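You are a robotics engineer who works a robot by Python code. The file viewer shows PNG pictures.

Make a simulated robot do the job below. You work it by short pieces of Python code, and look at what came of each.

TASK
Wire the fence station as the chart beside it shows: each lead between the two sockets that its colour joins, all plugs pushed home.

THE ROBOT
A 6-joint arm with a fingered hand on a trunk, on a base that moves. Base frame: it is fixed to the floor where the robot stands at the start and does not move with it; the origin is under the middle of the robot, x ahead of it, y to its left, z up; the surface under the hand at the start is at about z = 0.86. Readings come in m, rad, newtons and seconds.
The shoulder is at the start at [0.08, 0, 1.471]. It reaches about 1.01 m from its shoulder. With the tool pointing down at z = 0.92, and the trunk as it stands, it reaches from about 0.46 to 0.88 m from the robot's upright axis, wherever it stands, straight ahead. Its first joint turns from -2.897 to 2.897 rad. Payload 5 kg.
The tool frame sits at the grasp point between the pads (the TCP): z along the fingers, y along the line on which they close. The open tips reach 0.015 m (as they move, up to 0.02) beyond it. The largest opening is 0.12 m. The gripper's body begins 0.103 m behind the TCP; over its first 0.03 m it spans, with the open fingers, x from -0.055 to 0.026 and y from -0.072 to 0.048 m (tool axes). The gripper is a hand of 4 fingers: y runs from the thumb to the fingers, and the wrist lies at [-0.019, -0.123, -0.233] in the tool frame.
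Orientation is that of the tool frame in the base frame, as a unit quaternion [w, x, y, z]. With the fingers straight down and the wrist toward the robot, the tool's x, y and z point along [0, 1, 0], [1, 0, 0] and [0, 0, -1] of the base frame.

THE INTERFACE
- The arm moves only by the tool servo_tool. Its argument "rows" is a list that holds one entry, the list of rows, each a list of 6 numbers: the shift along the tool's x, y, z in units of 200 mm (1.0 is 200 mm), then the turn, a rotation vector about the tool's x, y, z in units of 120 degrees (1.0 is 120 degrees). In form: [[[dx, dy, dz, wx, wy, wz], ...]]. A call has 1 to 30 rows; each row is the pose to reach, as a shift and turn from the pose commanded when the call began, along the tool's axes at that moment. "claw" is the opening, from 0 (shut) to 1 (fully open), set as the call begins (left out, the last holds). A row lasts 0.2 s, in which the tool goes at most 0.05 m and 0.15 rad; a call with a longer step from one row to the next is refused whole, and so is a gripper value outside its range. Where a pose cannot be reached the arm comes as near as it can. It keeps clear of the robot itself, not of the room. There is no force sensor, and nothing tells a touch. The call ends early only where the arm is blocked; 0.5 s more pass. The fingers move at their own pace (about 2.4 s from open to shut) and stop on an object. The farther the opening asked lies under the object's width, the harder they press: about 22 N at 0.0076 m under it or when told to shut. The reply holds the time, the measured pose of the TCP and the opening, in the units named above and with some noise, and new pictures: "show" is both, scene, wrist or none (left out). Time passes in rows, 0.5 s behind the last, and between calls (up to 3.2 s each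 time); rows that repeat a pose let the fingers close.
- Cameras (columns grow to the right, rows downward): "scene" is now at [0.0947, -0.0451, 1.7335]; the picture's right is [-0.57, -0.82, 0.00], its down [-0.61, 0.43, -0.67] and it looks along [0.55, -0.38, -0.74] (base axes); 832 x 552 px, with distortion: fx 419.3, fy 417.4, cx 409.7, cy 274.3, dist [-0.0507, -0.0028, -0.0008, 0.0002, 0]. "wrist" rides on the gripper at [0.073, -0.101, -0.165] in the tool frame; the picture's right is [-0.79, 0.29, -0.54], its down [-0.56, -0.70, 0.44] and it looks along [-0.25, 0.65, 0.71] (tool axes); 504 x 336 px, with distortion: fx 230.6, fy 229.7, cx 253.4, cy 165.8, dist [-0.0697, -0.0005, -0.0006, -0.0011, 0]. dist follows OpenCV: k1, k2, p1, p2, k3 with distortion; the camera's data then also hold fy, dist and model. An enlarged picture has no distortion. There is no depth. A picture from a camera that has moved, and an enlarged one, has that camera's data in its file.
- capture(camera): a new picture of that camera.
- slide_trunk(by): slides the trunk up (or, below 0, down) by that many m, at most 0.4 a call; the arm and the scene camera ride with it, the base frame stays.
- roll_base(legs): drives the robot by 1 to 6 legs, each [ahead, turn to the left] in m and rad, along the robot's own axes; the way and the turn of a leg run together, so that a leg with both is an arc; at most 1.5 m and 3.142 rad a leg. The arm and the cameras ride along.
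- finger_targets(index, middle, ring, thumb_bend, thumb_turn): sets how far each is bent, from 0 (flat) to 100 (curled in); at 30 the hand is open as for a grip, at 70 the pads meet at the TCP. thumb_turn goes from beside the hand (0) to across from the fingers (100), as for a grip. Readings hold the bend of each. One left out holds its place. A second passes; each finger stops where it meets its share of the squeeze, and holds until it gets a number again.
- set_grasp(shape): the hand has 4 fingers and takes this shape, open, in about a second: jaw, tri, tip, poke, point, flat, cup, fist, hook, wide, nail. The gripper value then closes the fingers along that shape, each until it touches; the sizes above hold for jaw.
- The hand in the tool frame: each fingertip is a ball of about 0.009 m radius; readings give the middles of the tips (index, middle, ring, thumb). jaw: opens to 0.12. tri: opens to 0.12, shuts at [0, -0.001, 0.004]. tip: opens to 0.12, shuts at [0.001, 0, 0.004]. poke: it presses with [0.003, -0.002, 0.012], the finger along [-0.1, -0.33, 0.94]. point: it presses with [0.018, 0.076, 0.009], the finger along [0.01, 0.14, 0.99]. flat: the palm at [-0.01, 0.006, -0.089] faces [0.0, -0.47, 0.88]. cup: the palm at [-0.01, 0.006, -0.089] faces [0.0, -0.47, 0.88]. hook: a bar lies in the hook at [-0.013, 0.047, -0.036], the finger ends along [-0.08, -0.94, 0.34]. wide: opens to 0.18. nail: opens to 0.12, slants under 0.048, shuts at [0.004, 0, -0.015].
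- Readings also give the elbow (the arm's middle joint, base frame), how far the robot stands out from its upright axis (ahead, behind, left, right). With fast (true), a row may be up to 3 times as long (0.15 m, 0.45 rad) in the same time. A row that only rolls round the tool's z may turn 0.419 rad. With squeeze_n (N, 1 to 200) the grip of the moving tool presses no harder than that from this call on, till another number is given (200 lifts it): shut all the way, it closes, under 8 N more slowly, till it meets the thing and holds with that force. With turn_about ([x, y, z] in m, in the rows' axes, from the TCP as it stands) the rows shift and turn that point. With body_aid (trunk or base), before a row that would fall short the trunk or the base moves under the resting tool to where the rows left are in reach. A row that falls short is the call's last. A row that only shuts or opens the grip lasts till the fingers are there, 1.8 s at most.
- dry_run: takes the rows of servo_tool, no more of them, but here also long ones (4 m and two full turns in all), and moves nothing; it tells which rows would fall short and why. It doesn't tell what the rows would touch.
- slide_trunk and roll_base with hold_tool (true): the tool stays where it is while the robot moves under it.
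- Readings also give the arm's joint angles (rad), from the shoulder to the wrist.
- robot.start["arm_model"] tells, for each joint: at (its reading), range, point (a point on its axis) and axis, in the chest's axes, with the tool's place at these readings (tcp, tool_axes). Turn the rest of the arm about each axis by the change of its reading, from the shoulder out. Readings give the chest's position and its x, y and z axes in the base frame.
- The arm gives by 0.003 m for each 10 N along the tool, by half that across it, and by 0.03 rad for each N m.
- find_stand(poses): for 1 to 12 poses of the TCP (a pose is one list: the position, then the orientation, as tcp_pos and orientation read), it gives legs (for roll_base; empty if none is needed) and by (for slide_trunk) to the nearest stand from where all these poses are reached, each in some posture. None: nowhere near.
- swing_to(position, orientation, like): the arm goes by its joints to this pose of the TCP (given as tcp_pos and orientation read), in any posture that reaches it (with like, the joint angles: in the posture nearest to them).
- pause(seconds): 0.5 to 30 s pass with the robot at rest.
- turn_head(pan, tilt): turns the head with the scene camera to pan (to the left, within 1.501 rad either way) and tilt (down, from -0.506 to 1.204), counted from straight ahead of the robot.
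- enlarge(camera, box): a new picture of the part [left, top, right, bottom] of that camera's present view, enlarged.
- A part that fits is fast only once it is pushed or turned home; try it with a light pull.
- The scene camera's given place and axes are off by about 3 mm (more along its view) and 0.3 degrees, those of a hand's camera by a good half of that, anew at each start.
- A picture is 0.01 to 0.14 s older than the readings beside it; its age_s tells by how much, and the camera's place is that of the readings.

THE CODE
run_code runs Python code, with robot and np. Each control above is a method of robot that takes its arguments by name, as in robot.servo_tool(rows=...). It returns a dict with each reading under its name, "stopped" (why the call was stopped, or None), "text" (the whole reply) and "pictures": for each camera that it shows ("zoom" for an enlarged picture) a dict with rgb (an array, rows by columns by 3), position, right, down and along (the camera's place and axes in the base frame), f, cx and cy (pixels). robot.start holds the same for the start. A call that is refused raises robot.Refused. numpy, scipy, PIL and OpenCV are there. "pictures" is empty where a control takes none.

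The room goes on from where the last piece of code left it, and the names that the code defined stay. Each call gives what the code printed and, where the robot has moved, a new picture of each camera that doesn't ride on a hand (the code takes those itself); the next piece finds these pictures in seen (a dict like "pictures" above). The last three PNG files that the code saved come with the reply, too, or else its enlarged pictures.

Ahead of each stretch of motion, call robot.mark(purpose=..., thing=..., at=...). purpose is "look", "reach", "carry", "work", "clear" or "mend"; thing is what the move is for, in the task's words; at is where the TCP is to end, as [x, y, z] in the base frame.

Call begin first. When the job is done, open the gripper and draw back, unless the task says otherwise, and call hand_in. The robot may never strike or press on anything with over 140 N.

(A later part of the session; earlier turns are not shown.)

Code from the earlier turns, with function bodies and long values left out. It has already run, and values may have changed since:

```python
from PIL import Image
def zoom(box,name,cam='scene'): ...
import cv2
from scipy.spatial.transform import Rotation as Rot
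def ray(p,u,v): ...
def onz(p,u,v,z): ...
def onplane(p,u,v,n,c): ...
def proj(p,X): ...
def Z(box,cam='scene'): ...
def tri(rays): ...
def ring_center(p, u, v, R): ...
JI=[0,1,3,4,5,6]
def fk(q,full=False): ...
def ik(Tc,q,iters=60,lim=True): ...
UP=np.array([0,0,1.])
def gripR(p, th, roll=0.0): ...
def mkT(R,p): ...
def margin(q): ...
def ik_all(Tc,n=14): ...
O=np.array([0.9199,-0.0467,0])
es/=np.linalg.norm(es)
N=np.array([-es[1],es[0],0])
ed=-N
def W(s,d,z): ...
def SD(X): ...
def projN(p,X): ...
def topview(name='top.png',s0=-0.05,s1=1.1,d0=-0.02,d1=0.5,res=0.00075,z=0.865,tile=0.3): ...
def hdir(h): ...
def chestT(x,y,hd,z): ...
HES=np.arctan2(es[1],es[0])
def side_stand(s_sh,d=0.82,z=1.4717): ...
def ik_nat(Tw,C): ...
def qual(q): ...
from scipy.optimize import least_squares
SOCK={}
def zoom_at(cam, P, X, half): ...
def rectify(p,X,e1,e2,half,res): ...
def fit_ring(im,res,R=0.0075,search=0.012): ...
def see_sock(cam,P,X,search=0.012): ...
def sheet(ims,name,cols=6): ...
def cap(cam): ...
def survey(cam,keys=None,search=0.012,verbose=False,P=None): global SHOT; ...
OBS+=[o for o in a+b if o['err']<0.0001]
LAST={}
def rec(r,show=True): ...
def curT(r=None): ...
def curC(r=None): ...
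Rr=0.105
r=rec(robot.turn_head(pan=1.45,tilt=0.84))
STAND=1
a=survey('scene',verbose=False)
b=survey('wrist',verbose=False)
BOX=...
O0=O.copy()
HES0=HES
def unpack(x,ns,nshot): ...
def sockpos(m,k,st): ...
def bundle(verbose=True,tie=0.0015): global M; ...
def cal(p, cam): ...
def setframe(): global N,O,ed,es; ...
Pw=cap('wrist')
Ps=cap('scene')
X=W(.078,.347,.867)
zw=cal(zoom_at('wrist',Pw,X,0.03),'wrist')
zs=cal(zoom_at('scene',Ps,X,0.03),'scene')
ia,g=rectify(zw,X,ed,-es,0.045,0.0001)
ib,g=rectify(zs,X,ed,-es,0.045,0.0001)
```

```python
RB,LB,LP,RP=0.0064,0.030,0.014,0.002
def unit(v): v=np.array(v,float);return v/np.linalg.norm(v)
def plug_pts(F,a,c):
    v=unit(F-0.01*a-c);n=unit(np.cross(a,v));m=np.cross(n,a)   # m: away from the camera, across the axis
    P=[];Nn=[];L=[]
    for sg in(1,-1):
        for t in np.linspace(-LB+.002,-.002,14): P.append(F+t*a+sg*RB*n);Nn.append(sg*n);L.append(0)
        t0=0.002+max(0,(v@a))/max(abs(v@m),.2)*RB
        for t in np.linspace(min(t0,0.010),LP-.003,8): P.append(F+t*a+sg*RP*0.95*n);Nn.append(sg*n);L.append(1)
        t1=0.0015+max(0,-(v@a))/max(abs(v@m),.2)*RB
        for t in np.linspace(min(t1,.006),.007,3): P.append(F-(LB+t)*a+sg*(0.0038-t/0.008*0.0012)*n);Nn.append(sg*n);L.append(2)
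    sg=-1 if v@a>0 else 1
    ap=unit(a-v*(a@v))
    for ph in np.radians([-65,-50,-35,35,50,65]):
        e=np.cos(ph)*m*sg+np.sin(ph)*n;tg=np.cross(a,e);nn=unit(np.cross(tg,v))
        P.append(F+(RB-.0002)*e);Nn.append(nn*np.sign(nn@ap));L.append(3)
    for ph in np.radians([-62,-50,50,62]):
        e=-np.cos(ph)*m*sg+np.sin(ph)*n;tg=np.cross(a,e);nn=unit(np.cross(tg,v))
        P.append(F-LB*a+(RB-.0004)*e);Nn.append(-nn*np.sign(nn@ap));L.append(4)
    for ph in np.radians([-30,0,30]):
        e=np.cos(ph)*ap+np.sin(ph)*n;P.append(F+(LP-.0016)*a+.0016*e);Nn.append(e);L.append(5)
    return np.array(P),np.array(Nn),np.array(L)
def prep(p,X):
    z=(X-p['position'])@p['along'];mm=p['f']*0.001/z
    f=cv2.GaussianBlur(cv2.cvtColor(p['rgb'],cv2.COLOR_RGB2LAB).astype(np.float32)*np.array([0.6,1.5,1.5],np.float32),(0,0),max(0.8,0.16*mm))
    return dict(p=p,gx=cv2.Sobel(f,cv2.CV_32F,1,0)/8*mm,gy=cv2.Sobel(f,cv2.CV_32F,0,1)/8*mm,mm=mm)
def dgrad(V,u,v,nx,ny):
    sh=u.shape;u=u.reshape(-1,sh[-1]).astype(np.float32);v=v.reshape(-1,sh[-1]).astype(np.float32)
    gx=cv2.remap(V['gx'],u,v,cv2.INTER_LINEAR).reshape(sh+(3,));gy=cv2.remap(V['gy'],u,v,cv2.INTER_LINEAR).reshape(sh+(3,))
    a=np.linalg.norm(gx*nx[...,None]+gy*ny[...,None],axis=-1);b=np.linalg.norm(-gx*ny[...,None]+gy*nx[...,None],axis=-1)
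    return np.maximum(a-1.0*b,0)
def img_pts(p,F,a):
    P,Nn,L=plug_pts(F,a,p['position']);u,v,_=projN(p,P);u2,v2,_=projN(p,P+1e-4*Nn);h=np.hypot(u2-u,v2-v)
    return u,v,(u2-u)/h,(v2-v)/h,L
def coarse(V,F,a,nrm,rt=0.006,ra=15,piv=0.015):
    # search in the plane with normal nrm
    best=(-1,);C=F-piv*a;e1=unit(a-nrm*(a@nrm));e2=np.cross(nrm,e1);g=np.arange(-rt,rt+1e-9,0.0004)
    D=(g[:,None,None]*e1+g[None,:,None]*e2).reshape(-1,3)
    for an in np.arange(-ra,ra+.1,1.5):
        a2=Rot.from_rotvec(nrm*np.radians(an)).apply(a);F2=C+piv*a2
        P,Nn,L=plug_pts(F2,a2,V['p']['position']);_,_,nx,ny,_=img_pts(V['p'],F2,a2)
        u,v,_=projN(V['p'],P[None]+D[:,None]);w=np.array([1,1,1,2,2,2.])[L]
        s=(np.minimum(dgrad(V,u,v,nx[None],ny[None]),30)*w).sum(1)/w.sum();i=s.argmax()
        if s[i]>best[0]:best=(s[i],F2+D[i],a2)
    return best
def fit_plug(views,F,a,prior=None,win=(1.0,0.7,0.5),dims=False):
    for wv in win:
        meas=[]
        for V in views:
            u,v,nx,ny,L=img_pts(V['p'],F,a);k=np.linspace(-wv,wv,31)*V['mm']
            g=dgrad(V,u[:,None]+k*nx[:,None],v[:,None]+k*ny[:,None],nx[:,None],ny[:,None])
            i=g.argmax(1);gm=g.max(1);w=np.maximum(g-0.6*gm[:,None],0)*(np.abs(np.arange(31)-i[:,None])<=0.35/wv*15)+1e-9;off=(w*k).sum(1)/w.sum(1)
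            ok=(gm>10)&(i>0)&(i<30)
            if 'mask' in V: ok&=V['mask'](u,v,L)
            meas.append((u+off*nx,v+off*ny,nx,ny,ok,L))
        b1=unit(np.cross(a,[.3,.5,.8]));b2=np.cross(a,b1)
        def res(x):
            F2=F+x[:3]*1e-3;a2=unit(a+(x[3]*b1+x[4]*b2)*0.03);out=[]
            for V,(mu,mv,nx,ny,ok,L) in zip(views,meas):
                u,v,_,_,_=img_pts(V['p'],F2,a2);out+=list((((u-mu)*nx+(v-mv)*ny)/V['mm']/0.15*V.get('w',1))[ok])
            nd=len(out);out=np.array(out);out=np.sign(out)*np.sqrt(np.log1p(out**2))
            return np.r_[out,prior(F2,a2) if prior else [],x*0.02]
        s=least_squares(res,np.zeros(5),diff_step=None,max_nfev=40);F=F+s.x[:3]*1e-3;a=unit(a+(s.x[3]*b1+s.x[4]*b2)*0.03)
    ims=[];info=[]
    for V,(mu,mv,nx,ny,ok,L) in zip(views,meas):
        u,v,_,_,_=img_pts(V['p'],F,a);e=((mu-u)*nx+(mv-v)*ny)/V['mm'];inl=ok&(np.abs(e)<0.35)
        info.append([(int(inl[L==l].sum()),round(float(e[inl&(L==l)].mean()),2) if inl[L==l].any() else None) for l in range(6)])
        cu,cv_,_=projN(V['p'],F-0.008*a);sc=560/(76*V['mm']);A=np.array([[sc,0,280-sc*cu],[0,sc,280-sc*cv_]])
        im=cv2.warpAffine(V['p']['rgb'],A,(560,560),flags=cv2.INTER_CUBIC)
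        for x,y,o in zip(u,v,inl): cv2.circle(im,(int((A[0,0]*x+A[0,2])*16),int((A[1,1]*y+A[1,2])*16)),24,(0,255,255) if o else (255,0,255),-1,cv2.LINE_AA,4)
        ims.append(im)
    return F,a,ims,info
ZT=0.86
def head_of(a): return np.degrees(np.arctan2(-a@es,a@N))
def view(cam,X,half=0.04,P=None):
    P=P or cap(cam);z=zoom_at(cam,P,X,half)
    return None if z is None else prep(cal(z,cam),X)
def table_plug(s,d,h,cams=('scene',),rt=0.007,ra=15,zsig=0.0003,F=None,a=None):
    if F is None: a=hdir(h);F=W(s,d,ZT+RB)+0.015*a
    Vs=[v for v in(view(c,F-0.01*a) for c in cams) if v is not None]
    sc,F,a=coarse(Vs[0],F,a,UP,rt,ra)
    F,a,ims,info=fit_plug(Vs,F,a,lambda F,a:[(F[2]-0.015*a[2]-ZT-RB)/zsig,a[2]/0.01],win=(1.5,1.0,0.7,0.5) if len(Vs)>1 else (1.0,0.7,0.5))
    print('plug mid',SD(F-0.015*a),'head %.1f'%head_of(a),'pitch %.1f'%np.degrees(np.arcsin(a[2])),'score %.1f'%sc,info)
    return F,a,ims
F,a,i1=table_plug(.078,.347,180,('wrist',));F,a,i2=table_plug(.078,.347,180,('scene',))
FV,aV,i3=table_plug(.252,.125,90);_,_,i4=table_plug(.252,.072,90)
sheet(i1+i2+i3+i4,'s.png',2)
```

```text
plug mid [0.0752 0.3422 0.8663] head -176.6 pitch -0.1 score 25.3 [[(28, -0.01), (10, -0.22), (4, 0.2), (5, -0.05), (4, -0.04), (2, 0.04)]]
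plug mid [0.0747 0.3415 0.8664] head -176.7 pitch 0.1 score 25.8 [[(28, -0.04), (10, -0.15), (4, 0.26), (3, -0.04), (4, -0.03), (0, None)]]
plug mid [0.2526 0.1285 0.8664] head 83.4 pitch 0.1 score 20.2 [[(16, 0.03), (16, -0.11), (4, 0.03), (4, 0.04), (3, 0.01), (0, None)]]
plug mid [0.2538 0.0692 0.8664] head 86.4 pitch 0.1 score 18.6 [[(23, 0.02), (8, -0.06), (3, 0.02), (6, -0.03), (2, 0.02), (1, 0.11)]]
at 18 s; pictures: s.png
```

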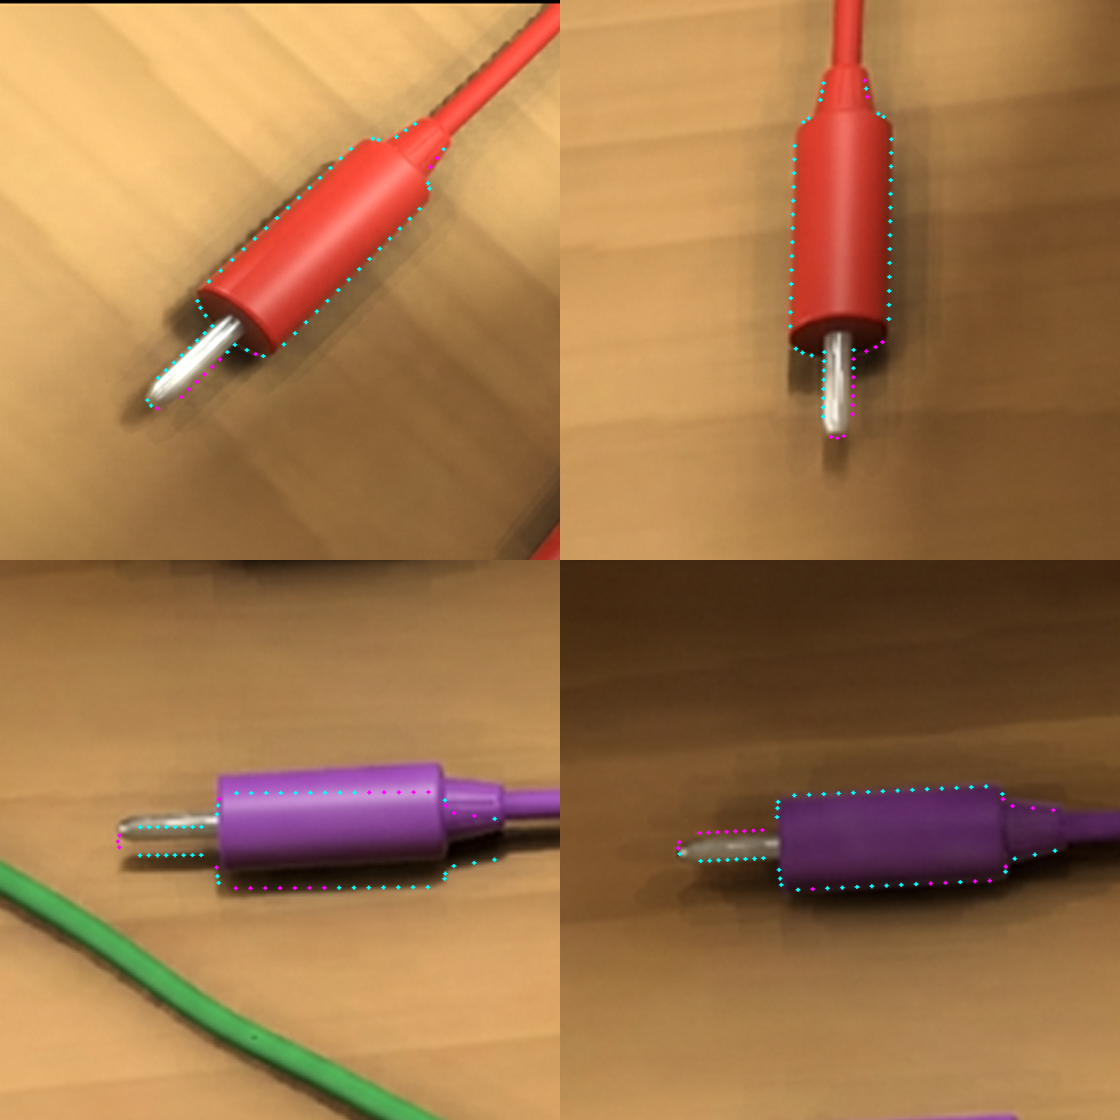

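```python
LUMW=0.22
def prep(p,X):
    z=(X-p['position'])@p['along'];mm=p['f']*0.001/z
    l=np.log(cv2.GaussianBlur(p['rgb'].astype(np.float32),(0,0),max(0.8,0.16*mm))+12)
    m=l.mean(2);f=np.dstack([(l[...,0]-l[...,2])*0.707,(l[...,0]+l[...,2]-2*l[...,1])*0.408*1.3,m*LUMW*1.73]).astype(np.float32)*75
    return dict(p=p,gx=cv2.Sobel(f,cv2.CV_32F,1,0)/8*mm,gy=cv2.Sobel(f,cv2.CV_32F,0,1)/8*mm,mm=mm)
FV,aV,i3=table_plug(.252,.125,90);_,_,i4=table_plug(.252,.072,90)
_,_,i1=table_plug(.503,.31,90);_,_,i2=table_plug(.924,.352,-163)
_,_,i5=table_plug(.658,.133,-70);_,_,i6=table_plug(.826,.262,137)
sheet(i3+i4+i1+i2+i5+i6,'s.png',3)

from scipy.interpolate import CubicSpline,PchipInterpolator
from scipy.spatial.transform import RotationSpline,Slerp
def hand_spheres(op=0.013):
    y=op/2+0.009
    return np.array([[0.001,y,.005,.009],[0.001,-y,.004,.009],[.003,y+.013,-.014,.010],[.008,y*.6+.036,-.04,.011],[.014,.034,-.085,.015],
     [-.012,.035,-.035,.011],[-.012,.008,-.033,.010],[-.035,.03,-.041,.011],[-.034,.004,-.043,.010],[-.042,.032,-.085,.017],[-.014,.034,-.085,.016],
     [0,-y-.016,-.022,.011],[.003,-y*.5-.04,-.06,.016],[0,-.048,-.11,.025],[-.015,0.003,-.115,.04],[-.017,-.04,-.135,.04],[-.019,-.08,-.18,.042],[-.019,-.123,-.233,.065],[.076,-.108,-.173,.026],[.04,-.1,-.18,.012]])
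BOXS=[(.012,.084,1),(.133,.350,1),(.400,.568,1),(.012,.132,0),(.143,.215,0),(.229,.445,0),(.455,.623,0)]
PLUGGED=[]
def clearance(T,op=0.013,skip_tips=True):
    H=hand_spheres(op);P=H[:,:3]@T[:3,:3].T+T[:3,3];Q=np.c_[(P-O)@es,(P-O)@ed,P[:,2]];r=H[:,3]
    def bd(lo,hi): return np.linalg.norm(np.maximum(np.maximum(np.array(lo)-Q,Q-np.array(hi)),0),axis=1)-r
    out={'table':bd([0,0,.8],[1.06,.45,ZT]),'board':bd([0,-.02,.8],[1.06,0,1.24])}
    out['box']=np.min([bd([a,0,(.94,1.10)[w]],[b,.05,(1.045,1.205)[w]]) for a,b,w in BOXS],0)
    if PLUGGED:
        out['plug']=np.min([bd(SD(SOCK[k])-[0,0,0],SD(SOCK[k])+[0,.05,0])-RB for k in PLUGGED],0)
    if skip_tips: out['table'][:2]=1
    return {k:(round(float(v.min()),4),int(v.argmin())) for k,v in out.items()}
def make_path(Ts,v=0.16,w=0.55,ease=True,end_slow=1.0):
    # smooth path through poses Ts (first = present); gives the poses of the rows
    Pp=np.array([T[:3,3] for T in Ts]);Rs=Rot.from_matrix([T[:3,:3] for T in Ts])
    dt=[max(np.linalg.norm(Pp[i+1]-Pp[i])/v,(Rs[i].inv()*Rs[i+1]).magnitude()/w,0.05)**0.75 for i in range(len(Ts)-1)]
    t=np.r_[0,np.cumsum(dt)];ps=PchipInterpolator(t,np.c_[(Pp-O)@es,(Pp-O)@ed,Pp[:,2]])
    qs=Rs.as_quat()
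    for i in range(1,len(qs)):
        if qs[i]@qs[i-1]<0: qs[i]*=-1
    rs=PchipInterpolator(t,qs)
    tt=np.linspace(0,t[-1],600);Q=ps(tt);P=O+Q[:,:1]*es+Q[:,1:2]*ed+Q[:,2:]*UP;R=Rot.from_quat(rs(tt))
    c=np.r_[0,np.cumsum(np.maximum(np.linalg.norm(np.diff(P,axis=0),axis=1)/v,(R[:-1].inv()*R[1:]).magnitude()/w)+1e-9)]
    tot=c[-1];ta=min(0.5,max(tot,0.2));tb=min(0.6*end_slow,max(tot,0.2))
    if not ease: ta=tb=1e-3
    dur=tot+ta/2+tb/2;n=max(int(np.ceil(dur/0.2)),1)
    x=np.linspace(0,dur,400);vel=np.minimum(1,np.minimum(x/ta,(dur-x)/tb))+1e-6;S=np.cumsum(vel);S=(S-S[0])/(S[-1]-S[0])*tot
    ti=np.interp(np.interp(np.arange(1,n+1)/n*dur,x,S),c,tt);Q=ps(ti);P=O+Q[:,:1]*es+Q[:,1:2]*ed+Q[:,2:]*UP
    return [mkT(R_,p) for R_,p in zip(Rot.from_quat(rs(ti)).as_matrix(),P)]
def to_rows(Tb,path):
    Ti=np.linalg.inv(Tb);rows=[];prev=np.zeros(3)
    for T in path:
        D=Ti@T;rv=Rot.from_matrix(D[:3,:3]).as_rotvec();a=np.linalg.norm(rv)
        if a>1.5:
            alt=rv*(1-2*np.pi/a)
            if np.linalg.norm(alt-prev)<np.linalg.norm(rv-prev): rv=alt
        prev=rv;rows.append([float(x) for x in np.r_[D[:3,3]/0.2,rv/np.radians(120)]])
    return rows
def check(path,op=0.013,q=None,C=None,verbose=True):
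    q=np.array(LAST['joint angles'] if q is None else q,float);Ci=np.linalg.inv(curC() if C is None else C);mm=9;me=0;md=0;cl={};q4=9
    for i,T in enumerate(path):
        q2,e=ik(Ci@T,q);md=max(md,np.abs(q2-q).max());q=q2;mm=min(mm,margin(q));me=max(me,e);q4=min(q4,q[3])
        for k,v in clearance(T,op).items():
            if k not in cl or v[0]<cl[k][0]: cl[k]=v+(i,)
    if verbose: print('rows',len(path),'ik err %.4f margin %.2f elbow min %.2f max step %.2f'%(me,mm,q4,md),'q end',np.round(q[JI],2),cl)
    return me<1e-3 and mm>0.02,q
CMD=None
def run(path,claw=None,base=None,show=None,**kw):
    global CMD
    Tb=base if base is not None else curT()
    i=0
    while i<len(path):
        n=min(30,len(path)-i);rows=to_rows(Tb,path[i:i+n])
        args=dict(rows=[rows],**kw)
        if claw is not None and i==0: args['claw']=float(claw)
        r=robot.servo_tool(**args);Tb=path[i+n-1];i+=n
        if r['stopped']: print(r['text']);break
    CMD=Tb;rec(r);D=np.linalg.inv(Tb)@curT()
    print('  off cmd (s,d,z mm)',np.round((SD(curT()[:3,3])-SD(Tb[:3,3]))*1e3,1),'rot mrad',np.round(Rot.from_matrix(D[:3,:3]).as_rotvec()*1e3,1),'tips',r['fingertips'][0],r['fingertips'][3],'bend',r['bend'])
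    return r
def sh(T,s=0,d=0,z=0): T=T.copy();T[:3,3]+=s*es+d*ed+z*UP;return T
PINCH=np.array([0.001,0,0.005])
def graspT(F,a,th,back=0.017,h=0.0095):
    a=unit([a[0],a[1],0]);R=gripR(a,th);c=F-back*a;c=np.array([c[0],c[1],ZT+h]);return mkT(R,c-R@PINCH)
TG=graspT(FV,aV,33);TP=sh(TG,z=0.03)
path=make_path([curT(),sh(TG,z=0.075,d=0.02),TP]);ok,q=check(path,0.03);print(clearance(TG,0.03))
print(robot.dry_run(rows=[to_rows(curT(),path)])['text'])
```

```text
plug mid [0.2526 0.1247 0.8665] head 88.2 pitch -0.2 score 19.7 [[(27, 0.12), (8, -0.07), (5, 0.16), (6, 0.05), (2, 0.17), (1, 0.09)]]
plug mid [0.2538 0.0694 0.8664] head 86.7 pitch -0.3 score 22.3 [[(28, 0.14), (14, -0.14), (1, 0.3), (5, 0.07), (2, 0.14), (3, -0.02)]]
plug mid [0.5017 0.3091 0.8664] head 89.9 pitch 0.3 score 12.5 [[(21, 0.04), (8, 0.01), (3, 0.27), (4, 0.03), (2, -0.13), (3, -0.15)]]
plug mid [0.924  0.3575 0.8664] head -163.9 pitch 0.1 score 16.9 [[(15, 0.05), (14, -0.12), (3, 0.12), (2, 0.18), (3, 0.07), (0, None)]]
plug mid [0.6591 0.1338 0.8664] head -71.4 pitch -0.2 score 15.3 [[(18, 0.08), (8, -0.03), (3, 0.09), (6, -0.02), (3, -0.0), (0, None)]]
plug mid [0.8264 0.2627 0.8664] head 135.3 pitch -0.0 score 22.4 [[(18, -0.11), (10, -0.01), (2, 0.1), (6, -0.02), (2, 0.07), (1, -0.02)]]
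rows 11 ik err 0.0000 margin 0.57 elbow min 0.96 max step 0.17 q end [-1.46  0.56  0.96  0.65 -0.93 -0.12] {'table': (0.0465, 2, 10), 'board': (0.064, 3, 10), 'box': (0.014, 3, 10)}
{'table': (0.0165, 2), 'board': (0.064, 3), 'box': (0.0269, 10)}
every row is in reach
fingertips at the last pose, as now bent (base frame): [[0.804, -0.288, 0.9], [0.728, -0.313, 0.945], [0.717, -0.333, 0.941], [0.674, -0.256, 0.903]]
at 18 s; pictures: scene, s.png
```

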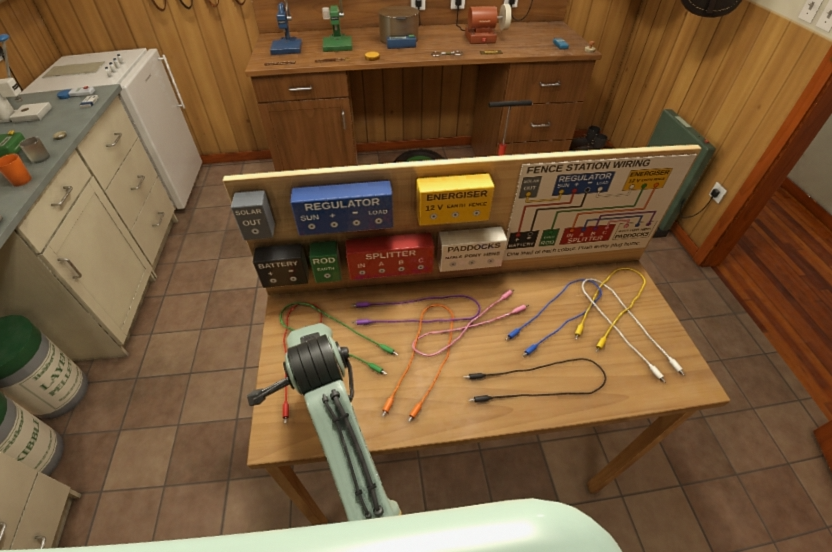

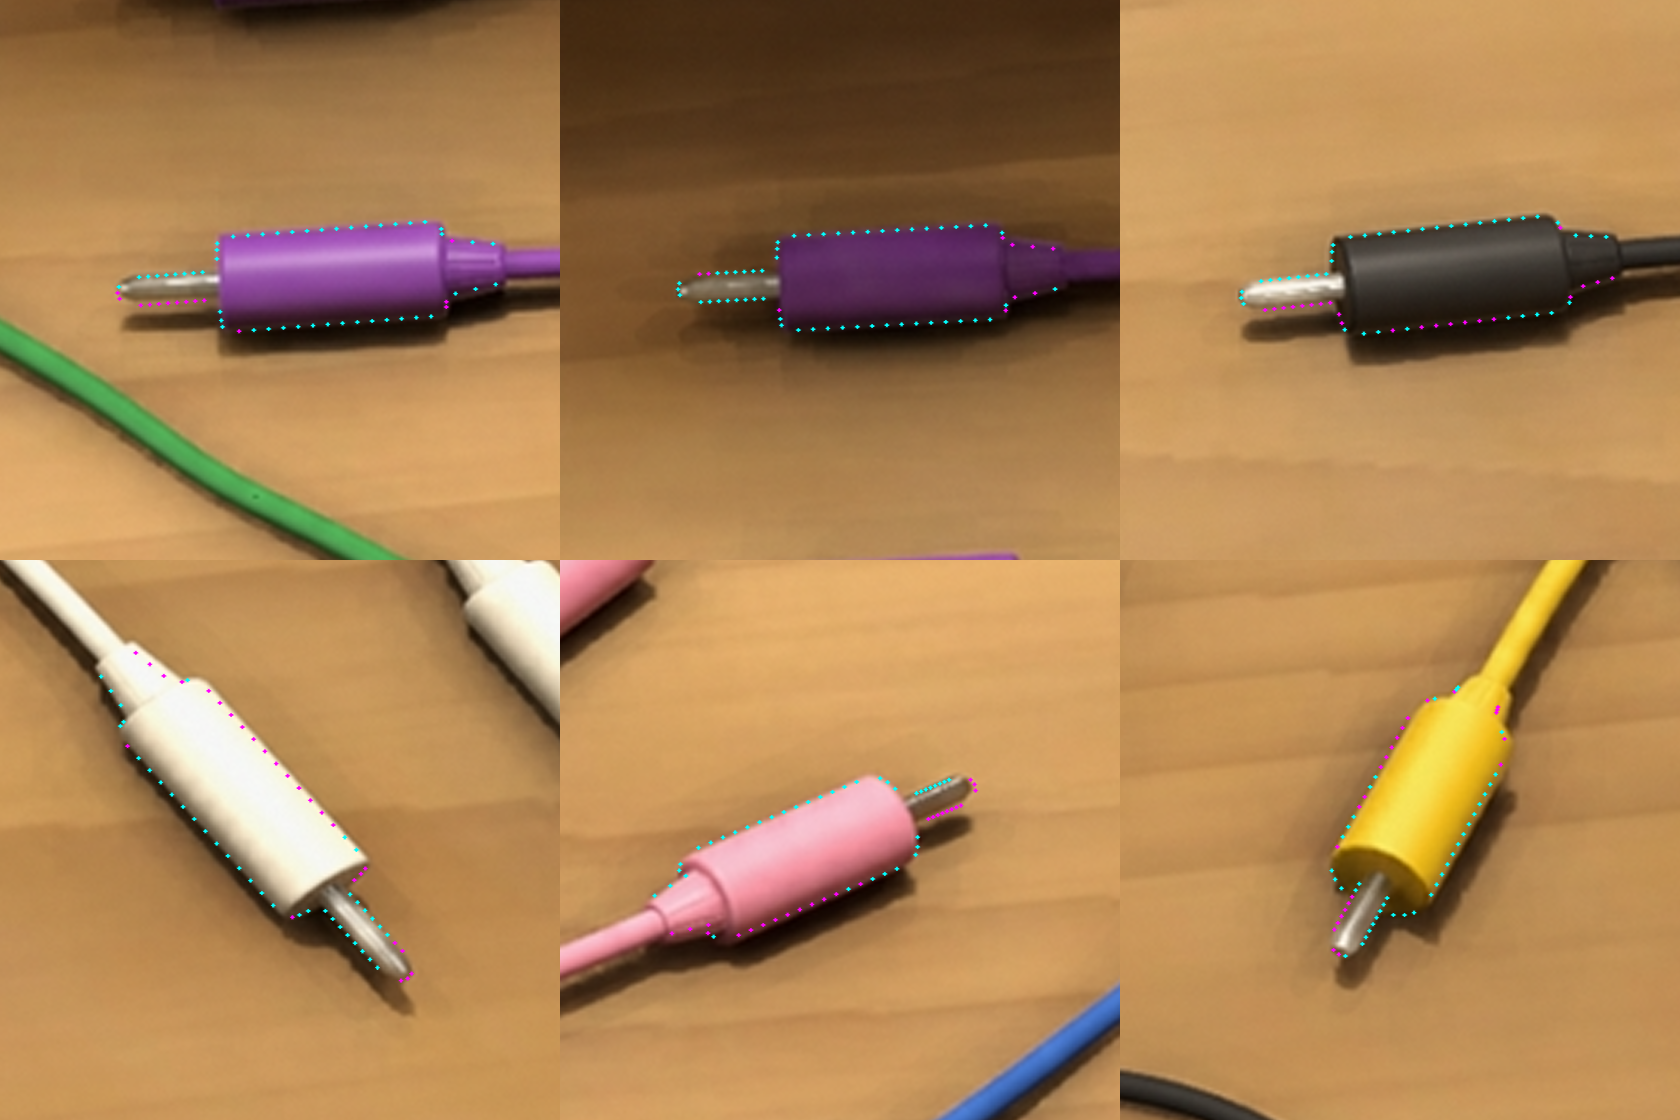

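```python
RB=0.0065
def prep(p,X):
    z=(X-p['position'])@p['along'];mm=p['f']*0.001/z
    l=np.log(cv2.GaussianBlur(p['rgb'].astype(np.float32),(0,0),max(0.7,0.13*mm))+25)
    out=dict(p=p,mm=mm)
    for nm,lw in(('c',0.22),('',0.55)):
        f=np.dstack([(l[...,0]-l[...,2])*0.707,(l[...,0]+l[...,2]-2*l[...,1])*0.408*1.3,l.mean(2)*lw*1.73]).astype(np.float32)*85
        out['gx'+nm]=cv2.Sobel(f,cv2.CV_32F,1,0)/8*mm;out['gy'+nm]=cv2.Sobel(f,cv2.CV_32F,0,1)/8*mm
    return out
_coarse=coarse
def coarse(V,*a,**k): return _coarse(dict(V,gx=V['gxc'],gy=V['gyc']),*a,**k)
def wshot(name='w.png'):
    P=cap('wrist');Image.fromarray(P['rgb']).resize((1008,672),Image.LANCZOS).save(name);return P
def addobs(cams=('wrist','scene')):
    for c in cams:
        l=[o for o in survey(c,[k for k in SOCK if k not in PLUGGED],search=0.009) if o['err']<0.00009 and abs(o['r']-0.0076)<0.0005 and o['ql']>0.5]
        OBS.extend(l);print(c,[o['k'] for o in l])
robot.mark(purpose='reach',thing='near plug of the purple lead',at=TG[:3,3].tolist())
r=run(path,claw=0.25);print(r['fingertips'])
P=wshot();addobs(('wrist',));bundle();setframe()
Ps=cap('scene');z=zoom_at('scene',Ps,curT()[:3,3]+[0,0,0.08],0.16);Image.fromarray(z['rgb']).save('z.png')
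```

```text
t 21.2 stop None tcp [0.2577 0.1243 0.904 ] open 0.0291 q [-1.461, 0.559, 0.0, 0.96, 0.646, -0.929, -0.12]
  off cmd (s,d,z mm) [-0.4 -0.6  0.9] rot mrad [ 3.8 -2.5  2.8] tips [0.0005, 0.0239, 0.005] [-0.0004, -0.0251, 0.0045] bend [59.0, 93.0, 95.0, 60.0, 100.0]
[[0.0005, 0.0239, 0.005], [-0.0108, -0.0045, -0.0558], [-0.0329, -0.0082, -0.0661], [-0.0004, -0.0251, 0.0045]]
wrist ['B+', 'B-', 'ROD', 'IN']
scene [2.79, -0.4, 1.0, 2.87, -0.47, 4.12] +- [1.33, 1.66, 1.71, 1.45, 1.29, 4.07]
wrist [-0.22, 1.03, -1.49, -0.83, -1.04, -4.46] +- [1.99, 1.52, 1.58, 0.9, 1.31, 2.83]
box [48.0, 168.22, 433.89, 47.92, 178.31, 263.59, 489.18] +- [0.1, 0.39, 1.17, 0.18, 0.44, 0.67, 1.32]
sp 48.15 +- 0.14
z [972.55, 1133.14] +- [1.84, 2.03]
st [[-0.43, -2.07, 4.69], [-0.87, -2.24, 4.79]] +- [[2.6, 1.24, 2.38], [2.6, 1.1, 2.32]]
rms mm 0.050269070920928964 shots rms mrad 0.6274971157869388
at 21 s; pictures: scene, w.png, z.png
```

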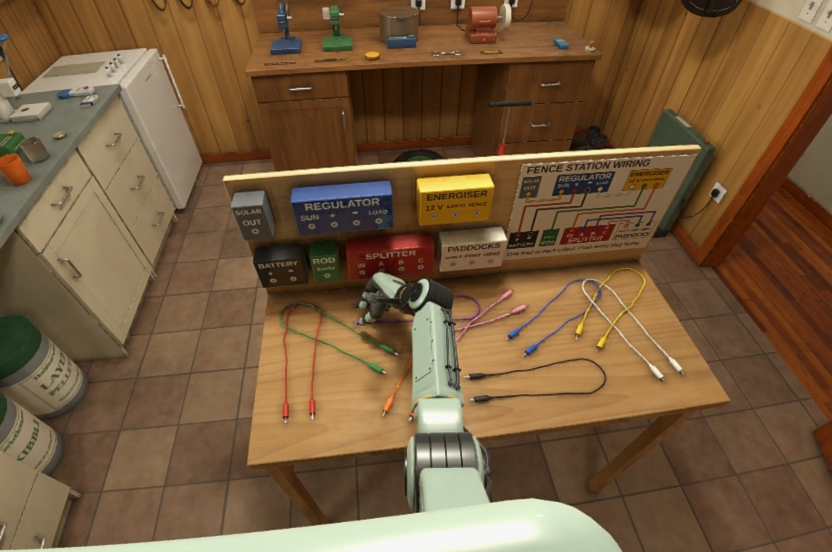

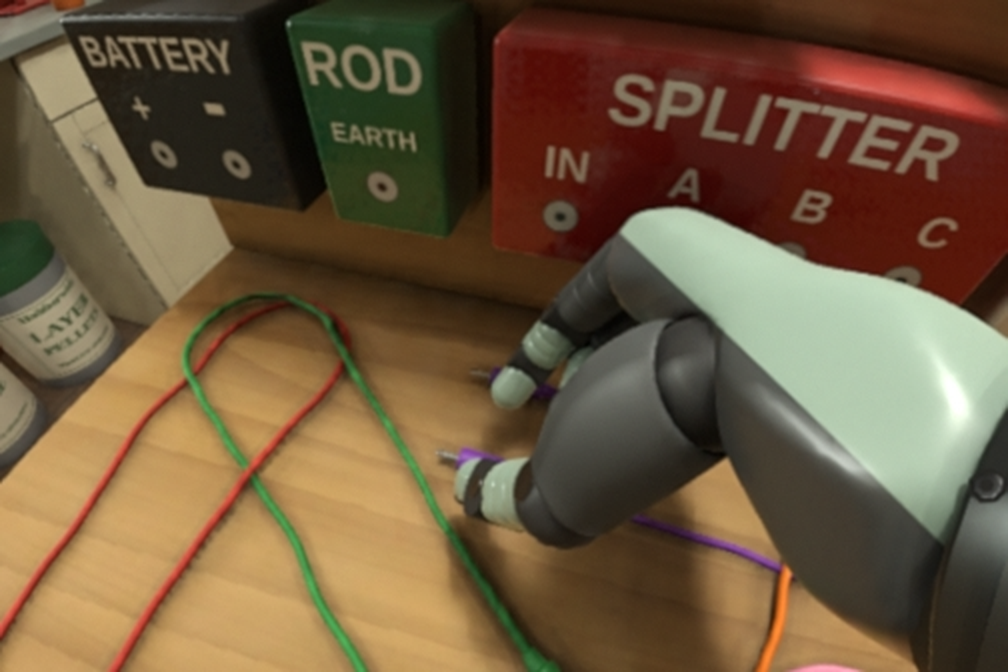

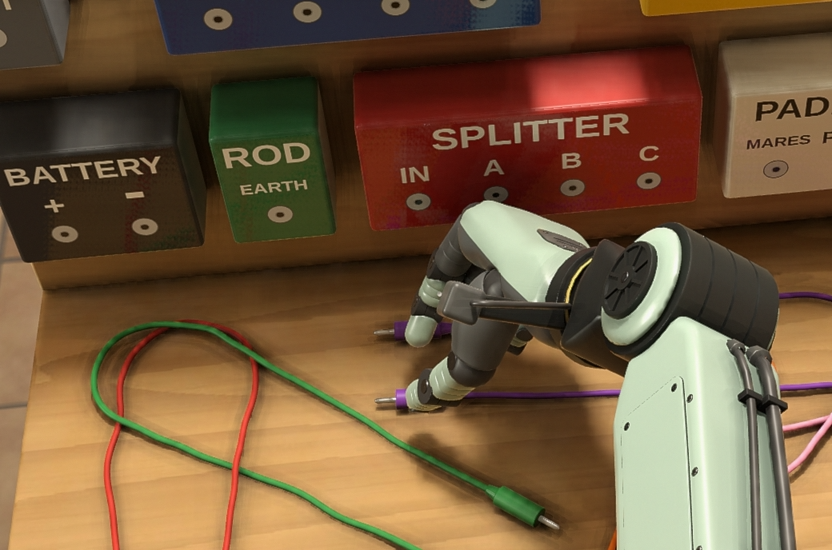

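```python
def bundle(verbose=True,tie=0.001):
    global M
    ns=STAND+1;shots=sorted({o['shot'] for o in OBS});si={s:i for i,s in enumerate(shots)}
    x0=np.r_[np.zeros(12),[.048,.168,.433,.048,.178,.263,.488],.048,.972,1.132,np.zeros(3*ns+3*len(shots))]
    isw=np.array([o['cam']=='wrist' for o in OBS]);Ri=np.array([np.linalg.inv(o['R']) for o in OBS]);pos=np.array([o['pos'] for o in OBS]);xy=np.array([o['xy'] for o in OBS])
    bi=np.array([BOX[o['k']] for o in OBS]);st=np.array([o['stand'] for o in OBS]);sx=np.array([si[o['shot']] for o in OBS])
    def res(x):
        m=unpack(x,ns,len(shots));a=HES0+m['st'][st,2];e=np.c_[np.cos(a),np.sin(a),0*a];n=np.c_[-np.sin(a),np.cos(a),0*a]
        X=O0+0.3*np.array([np.cos(HES0),np.sin(HES0),0])+np.c_[m['st'][st,:2],0*a]+(m['box'][bi[:,0]]+bi[:,1]*m['sp']-0.3)[:,None]*e-0.05*n+m['z'][bi[:,2]][:,None]*UP
        cp=np.where(isw[:,None],m['wrist'],m['scene'])
        xc=np.einsum('nij,nj->ni',Ri,X-pos)-cp[:,3:];xc=xc-np.cross(cp[:,:3]+m['sh'][sx],xc)
        return np.r_[((xc[:,:2]-xy*xc[:,2:])/0.00012).ravel(),m['scene']/[.004,.004,.004,.003,.003,.004],m['wrist']/[.0025,.0025,.0025,.0017,.0017,.0025],
            (m['box'][0]-0.048)/1e-4,(m['sp']-0.048)/2e-5,m['sh'].ravel()/0.0007,(np.diff(m['st'],axis=0)/tie).ravel()]
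    s=least_squares(res,x0,loss='soft_l1',f_scale=2,x_scale=1e-3);M=unpack(s.x,ns,len(shots))
    if verbose:
        cov=np.linalg.inv(s.jac.T@s.jac);sd=unpack(np.sqrt(np.diag(cov)),ns,len(shots))
        for k in ('scene','wrist','z'):print(k,np.round(M[k]*1e3,2).tolist(),'+-',np.round(sd[k]*1e3,2).tolist())
        print('stand',np.round(M['st'][-1]*1e3,2),np.round(sd['st'][-1]*1e3,2),'rms mm %.3f shots mrad %.2f'%(np.sqrt(np.mean(s.fun[:2*len(OBS)]**2))*0.12,np.sqrt(np.mean(M['sh']**2))*1e3))
    for k in SOCK: SOCK[k]=sockpos(M,k,STAND)
    setframe()
addobs(('scene',));bundle();print(M['box'])
F,a,ims=table_plug(0,0,0,('wrist','scene'),rt=0.004,ra=3,zsig=0.01,F=FV,a=aV);sheet(ims,'s.png')
Pw=cap('wrist');Ps=cap('scene')
for X in (W(.10,.07,.862),W(.12,.17,.862),W(.17,.10,.862)):
    zw=cal(zoom_at('wrist',Pw,X,0.06),'wrist');zs=cal(zoom_at('scene',Ps,X,0.06),'scene');best=[]
    for z in np.arange(.855,.875,.0005):
        A=[]
        for p in(zw,zs):
            im,g=rectify(p,np.r_[X[:2],z],es,ed,0.035,0.0003);l=np.log(im.astype(np.float32)+20);c=l[...,0]-l[...,1];c=c-cv2.GaussianBlur(c,(0,0),12);A.append(c/np.linalg.norm(c))
        best.append(((A[0]*A[1]).sum(),z))
    print('cord height',max(best))
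```

```text
scene ['OUT', 'SUN', 'R+', 'R-', 'LOAD', 'B+', 'B-', 'ROD', 'IN', 'B', 'C', '12V', 'EARTH', 'FENCE', 'MARES', 'PONY', 'HENS']
scene [1.8, -0.48, 0.96, 2.8, -0.48, 7.73] +- [1.0, 1.47, 1.53, 1.22, 1.12, 2.09]
wrist [-0.62, 0.28, -1.82, -0.64, -0.26, -3.15] +- [1.81, 0.97, 1.38, 0.76, 0.87, 1.98]
z [971.42, 1131.65] +- [1.22, 1.25]
stand [-1.45 -2.87  4.77] [1.83 0.84 2.08] rms mm 0.052 shots mrad 0.59
[0.048  0.1679 0.4327 0.0479 0.1779 0.2629 0.4878]
plug mid [0.2509 0.1221 0.8644] head 87.7 pitch 0.4 score 14.0 [[(12, -0.01), (14, -0.11), (0, None), (6, 0.02), (2, -0.08), (3, 0.11)], [(3, 0.11), (8, -0.0), (0, None), (5, -0.11), (0, None), (0, None)]]
cord height (np.float32(0.86576235), np.float64(0.8654999999999988))
cord height (np.float32(0.83023494), np.float64(0.8649999999999989))
cord height (np.float32(0.893676), np.float64(0.8654999999999988))
at 21 s; pictures: s.png
```

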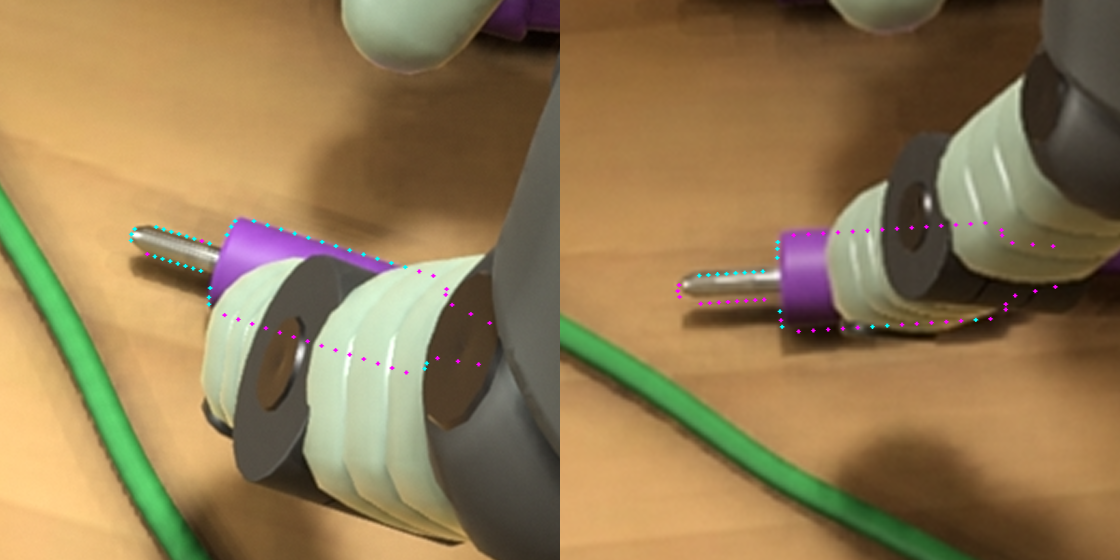

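```python
ZT=0.8615
FV,aV,ims=table_plug(0,0,0,('wrist',),rt=0.004,ra=3,F=F+[0,0,0.0035],a=aV)
PINCH=np.array([0.0,-0.0005,0.005])
TG=graspT(FV,aV,33,h=0.0095)
path=make_path([curT(),TG],v=0.06);check(path,0.03)
r=run(path)
def closeup(name='s.png',X=None,half=0.05,extra=[]):
    X=curT()[:3,3] if X is None else X;ims=[]
    for c in('wrist','scene'):
        z=zoom_at(c,cap(c),X,half)
        if z is not None: ims.append(cv2.resize(z['rgb'],(832,int(832*z['rgb'].shape[0]/z['rgb'].shape[1])),interpolation=cv2.INTER_CUBIC))
    sheet(ims+list(extra),name,2)
closeup()
```

```text
plug mid [0.2517 0.1239 0.868 ] head 87.2 pitch -0.1 score 13.9 [[(11, -0.02), (14, -0.14), (0, None), (6, 0.01), (1, 0.2), (3, -0.0)]]
rows 5 ik err 0.0000 margin 0.82 elbow min 0.86 max step 0.04 q end [-1.47  0.57  0.86  0.68 -0.84 -0.17] {'table': (0.0171, 2, 4), 'board': (0.0614, 3, 0), 'box': (0.0114, 3, 0)}
t 22.7 stop None tcp [0.2574 0.1227 0.8762] open 0.0293 q [-1.466, 0.565, 0.0, 0.86, 0.684, -0.838, -0.178]
  off cmd (s,d,z mm) [ 1. -1.  1.] rot mrad [-4.  -0.7 -4.8] tips [0.0005, 0.0239, 0.005] [0.0002, -0.0258, 0.0042] bend [59.0, 93.0, 95.0, 60.0, 100.0]
at 23 s; pictures: scene, s.png
```

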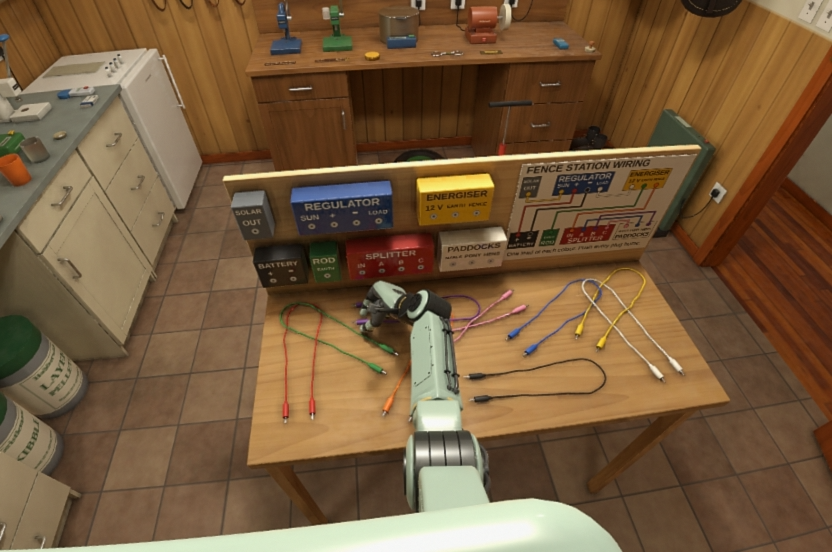

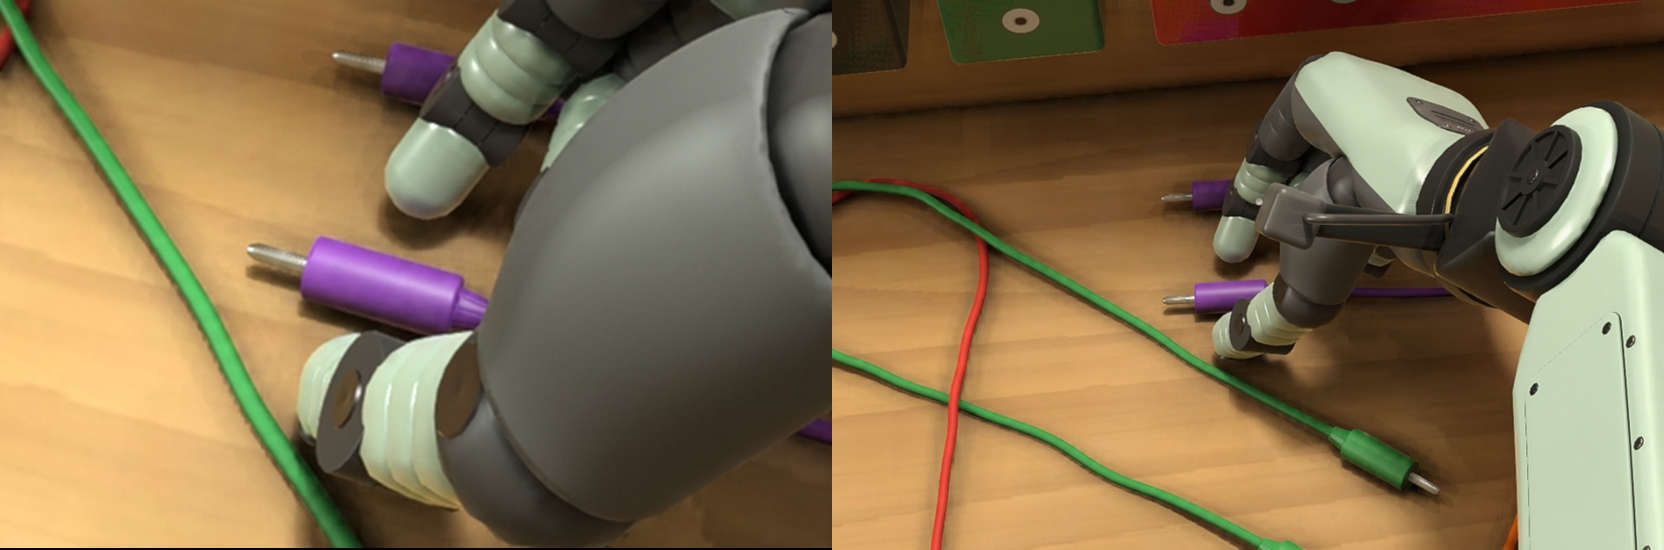

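```python
def grip(claw,n=1,**kw):
    r=robot.servo_tool(rows=[[[0.]*6]*n],claw=float(claw),**kw);rec(r);print('  tips',r['fingertips'][0],r['fingertips'][3],'bend',r['bend']);return r
r=grip(0.0);closeup(half=0.035)
```

```text
t 24.4 stop None tcp [0.2574 0.1206 0.8785] open 0.0058 q [-1.466, 0.565, 0.0, 0.867, 0.682, -0.84, -0.175]
  tips [0.0038, 0.0059, 0.0025] [0.0014, -0.0057, 0.0008] bend [71.0, 96.0, 98.0, 68.0, 100.0]
at 24 s; pictures: scene, s.png
```

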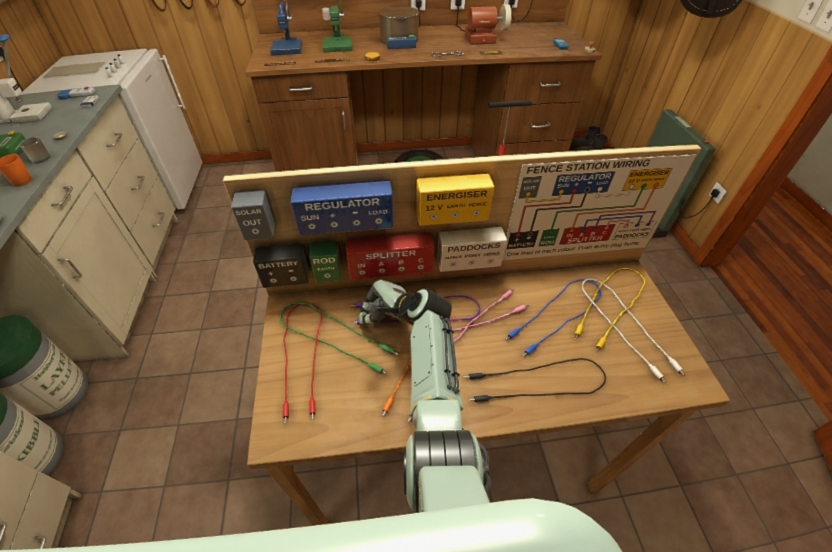

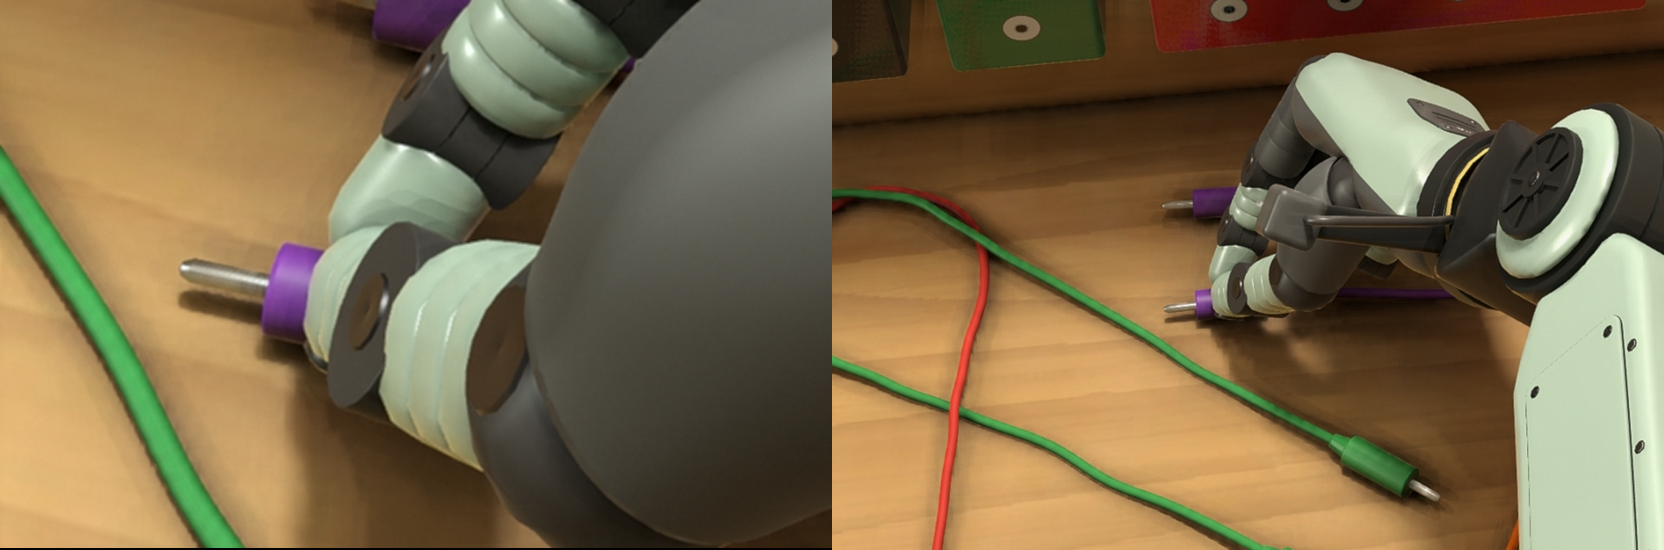

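```python
def overlay(X=None,half=0.03,name='s.png',spheres=False):
    T=curT();X=T[:3,3] if X is None else X;ims=[]
    for c in('wrist','scene'):
        z=zoom_at(c,cap(c),X,half)
        if z is None: continue
        z=cal(z,c);k=900/z['rgb'].shape[1];im=cv2.resize(z['rgb'],None,fx=k,fy=k,interpolation=cv2.INTER_CUBIC)
        H=hand_spheres(LAST['opening']) if spheres else [list(t)+[.009] for t in LAST['fingertips']]
        for t in H:
            u,v,d=projN(z,T[:3,:3]@np.array(t[:3])+T[:3,3]);cv2.circle(im,(int((u+.5)*k),int((v+.5)*k)),int(k*z['f']*t[3]/d),(255,0,0),1,cv2.LINE_AA)
        ims.append(im)
    sheet(ims,name,2)
overlay()
F,a,ims=table_plug(0,0,0,('wrist',),rt=0.008,ra=6,F=FV,a=aV);sheet(ims,'p.png')
Ti=np.linalg.inv(curT());print('plug grip point in tool',Ti[:3,:3]@(F-0.017*a)+Ti[:3,3],Ti[:3,:3]@a)
print(LAST['text'])
```

```text
plug mid [0.2524 0.1222 0.868 ] head 94.6 pitch -0.1 score 10.5 [[(4, -0.01), (16, -0.14), (0, None), (6, 0.04), (0, None), (0, None)]]
plug grip point in tool [-0.0033 -0.0017  0.0104] [ 0.831  -0.1292  0.541 ]
time: 24.4
tcp_pos: [0.7437, -0.2745, 0.8785]
orientation: [-0.169, 0.761, 0.583, 0.229]
opening: 0.0058
shape: tip
bend: [71.0, 96.0, 98.0, 68.0, 100.0]
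fingertips: [[0.0038, 0.0059, 0.0025], [-0.0108, -0.0053, -0.0623], [-0.0323, -0.0081, -0.0711], [0.0014, -0.0057, 0.0008]]
joint angles: [-1.466, 0.565, 0.0, 0.867, 0.682, -0.84, -0.175]
elbow: [0.2727, -0.2719, 1.1495]
joints allow a turn about the tool's z of: [1.396, -0.349]
trunk travel left (down, up): [-0.75, 0.09]
robot x, y, heading: [0.0529, -0.1153, -1.79]
stands out: [0.296, 0.296, 0.757, 0.338]
chest position: [0.0505, -0.114, 1.4714]
chest axes: [[-0.2195, -0.9756, 0.0001], [0.9756, -0.2195, 0.0006], [-0.0005, 0.0002, 1.0]]
head pan, tilt: [1.452, 0.838]
at 24 s; pictures: s.png, p.png
```

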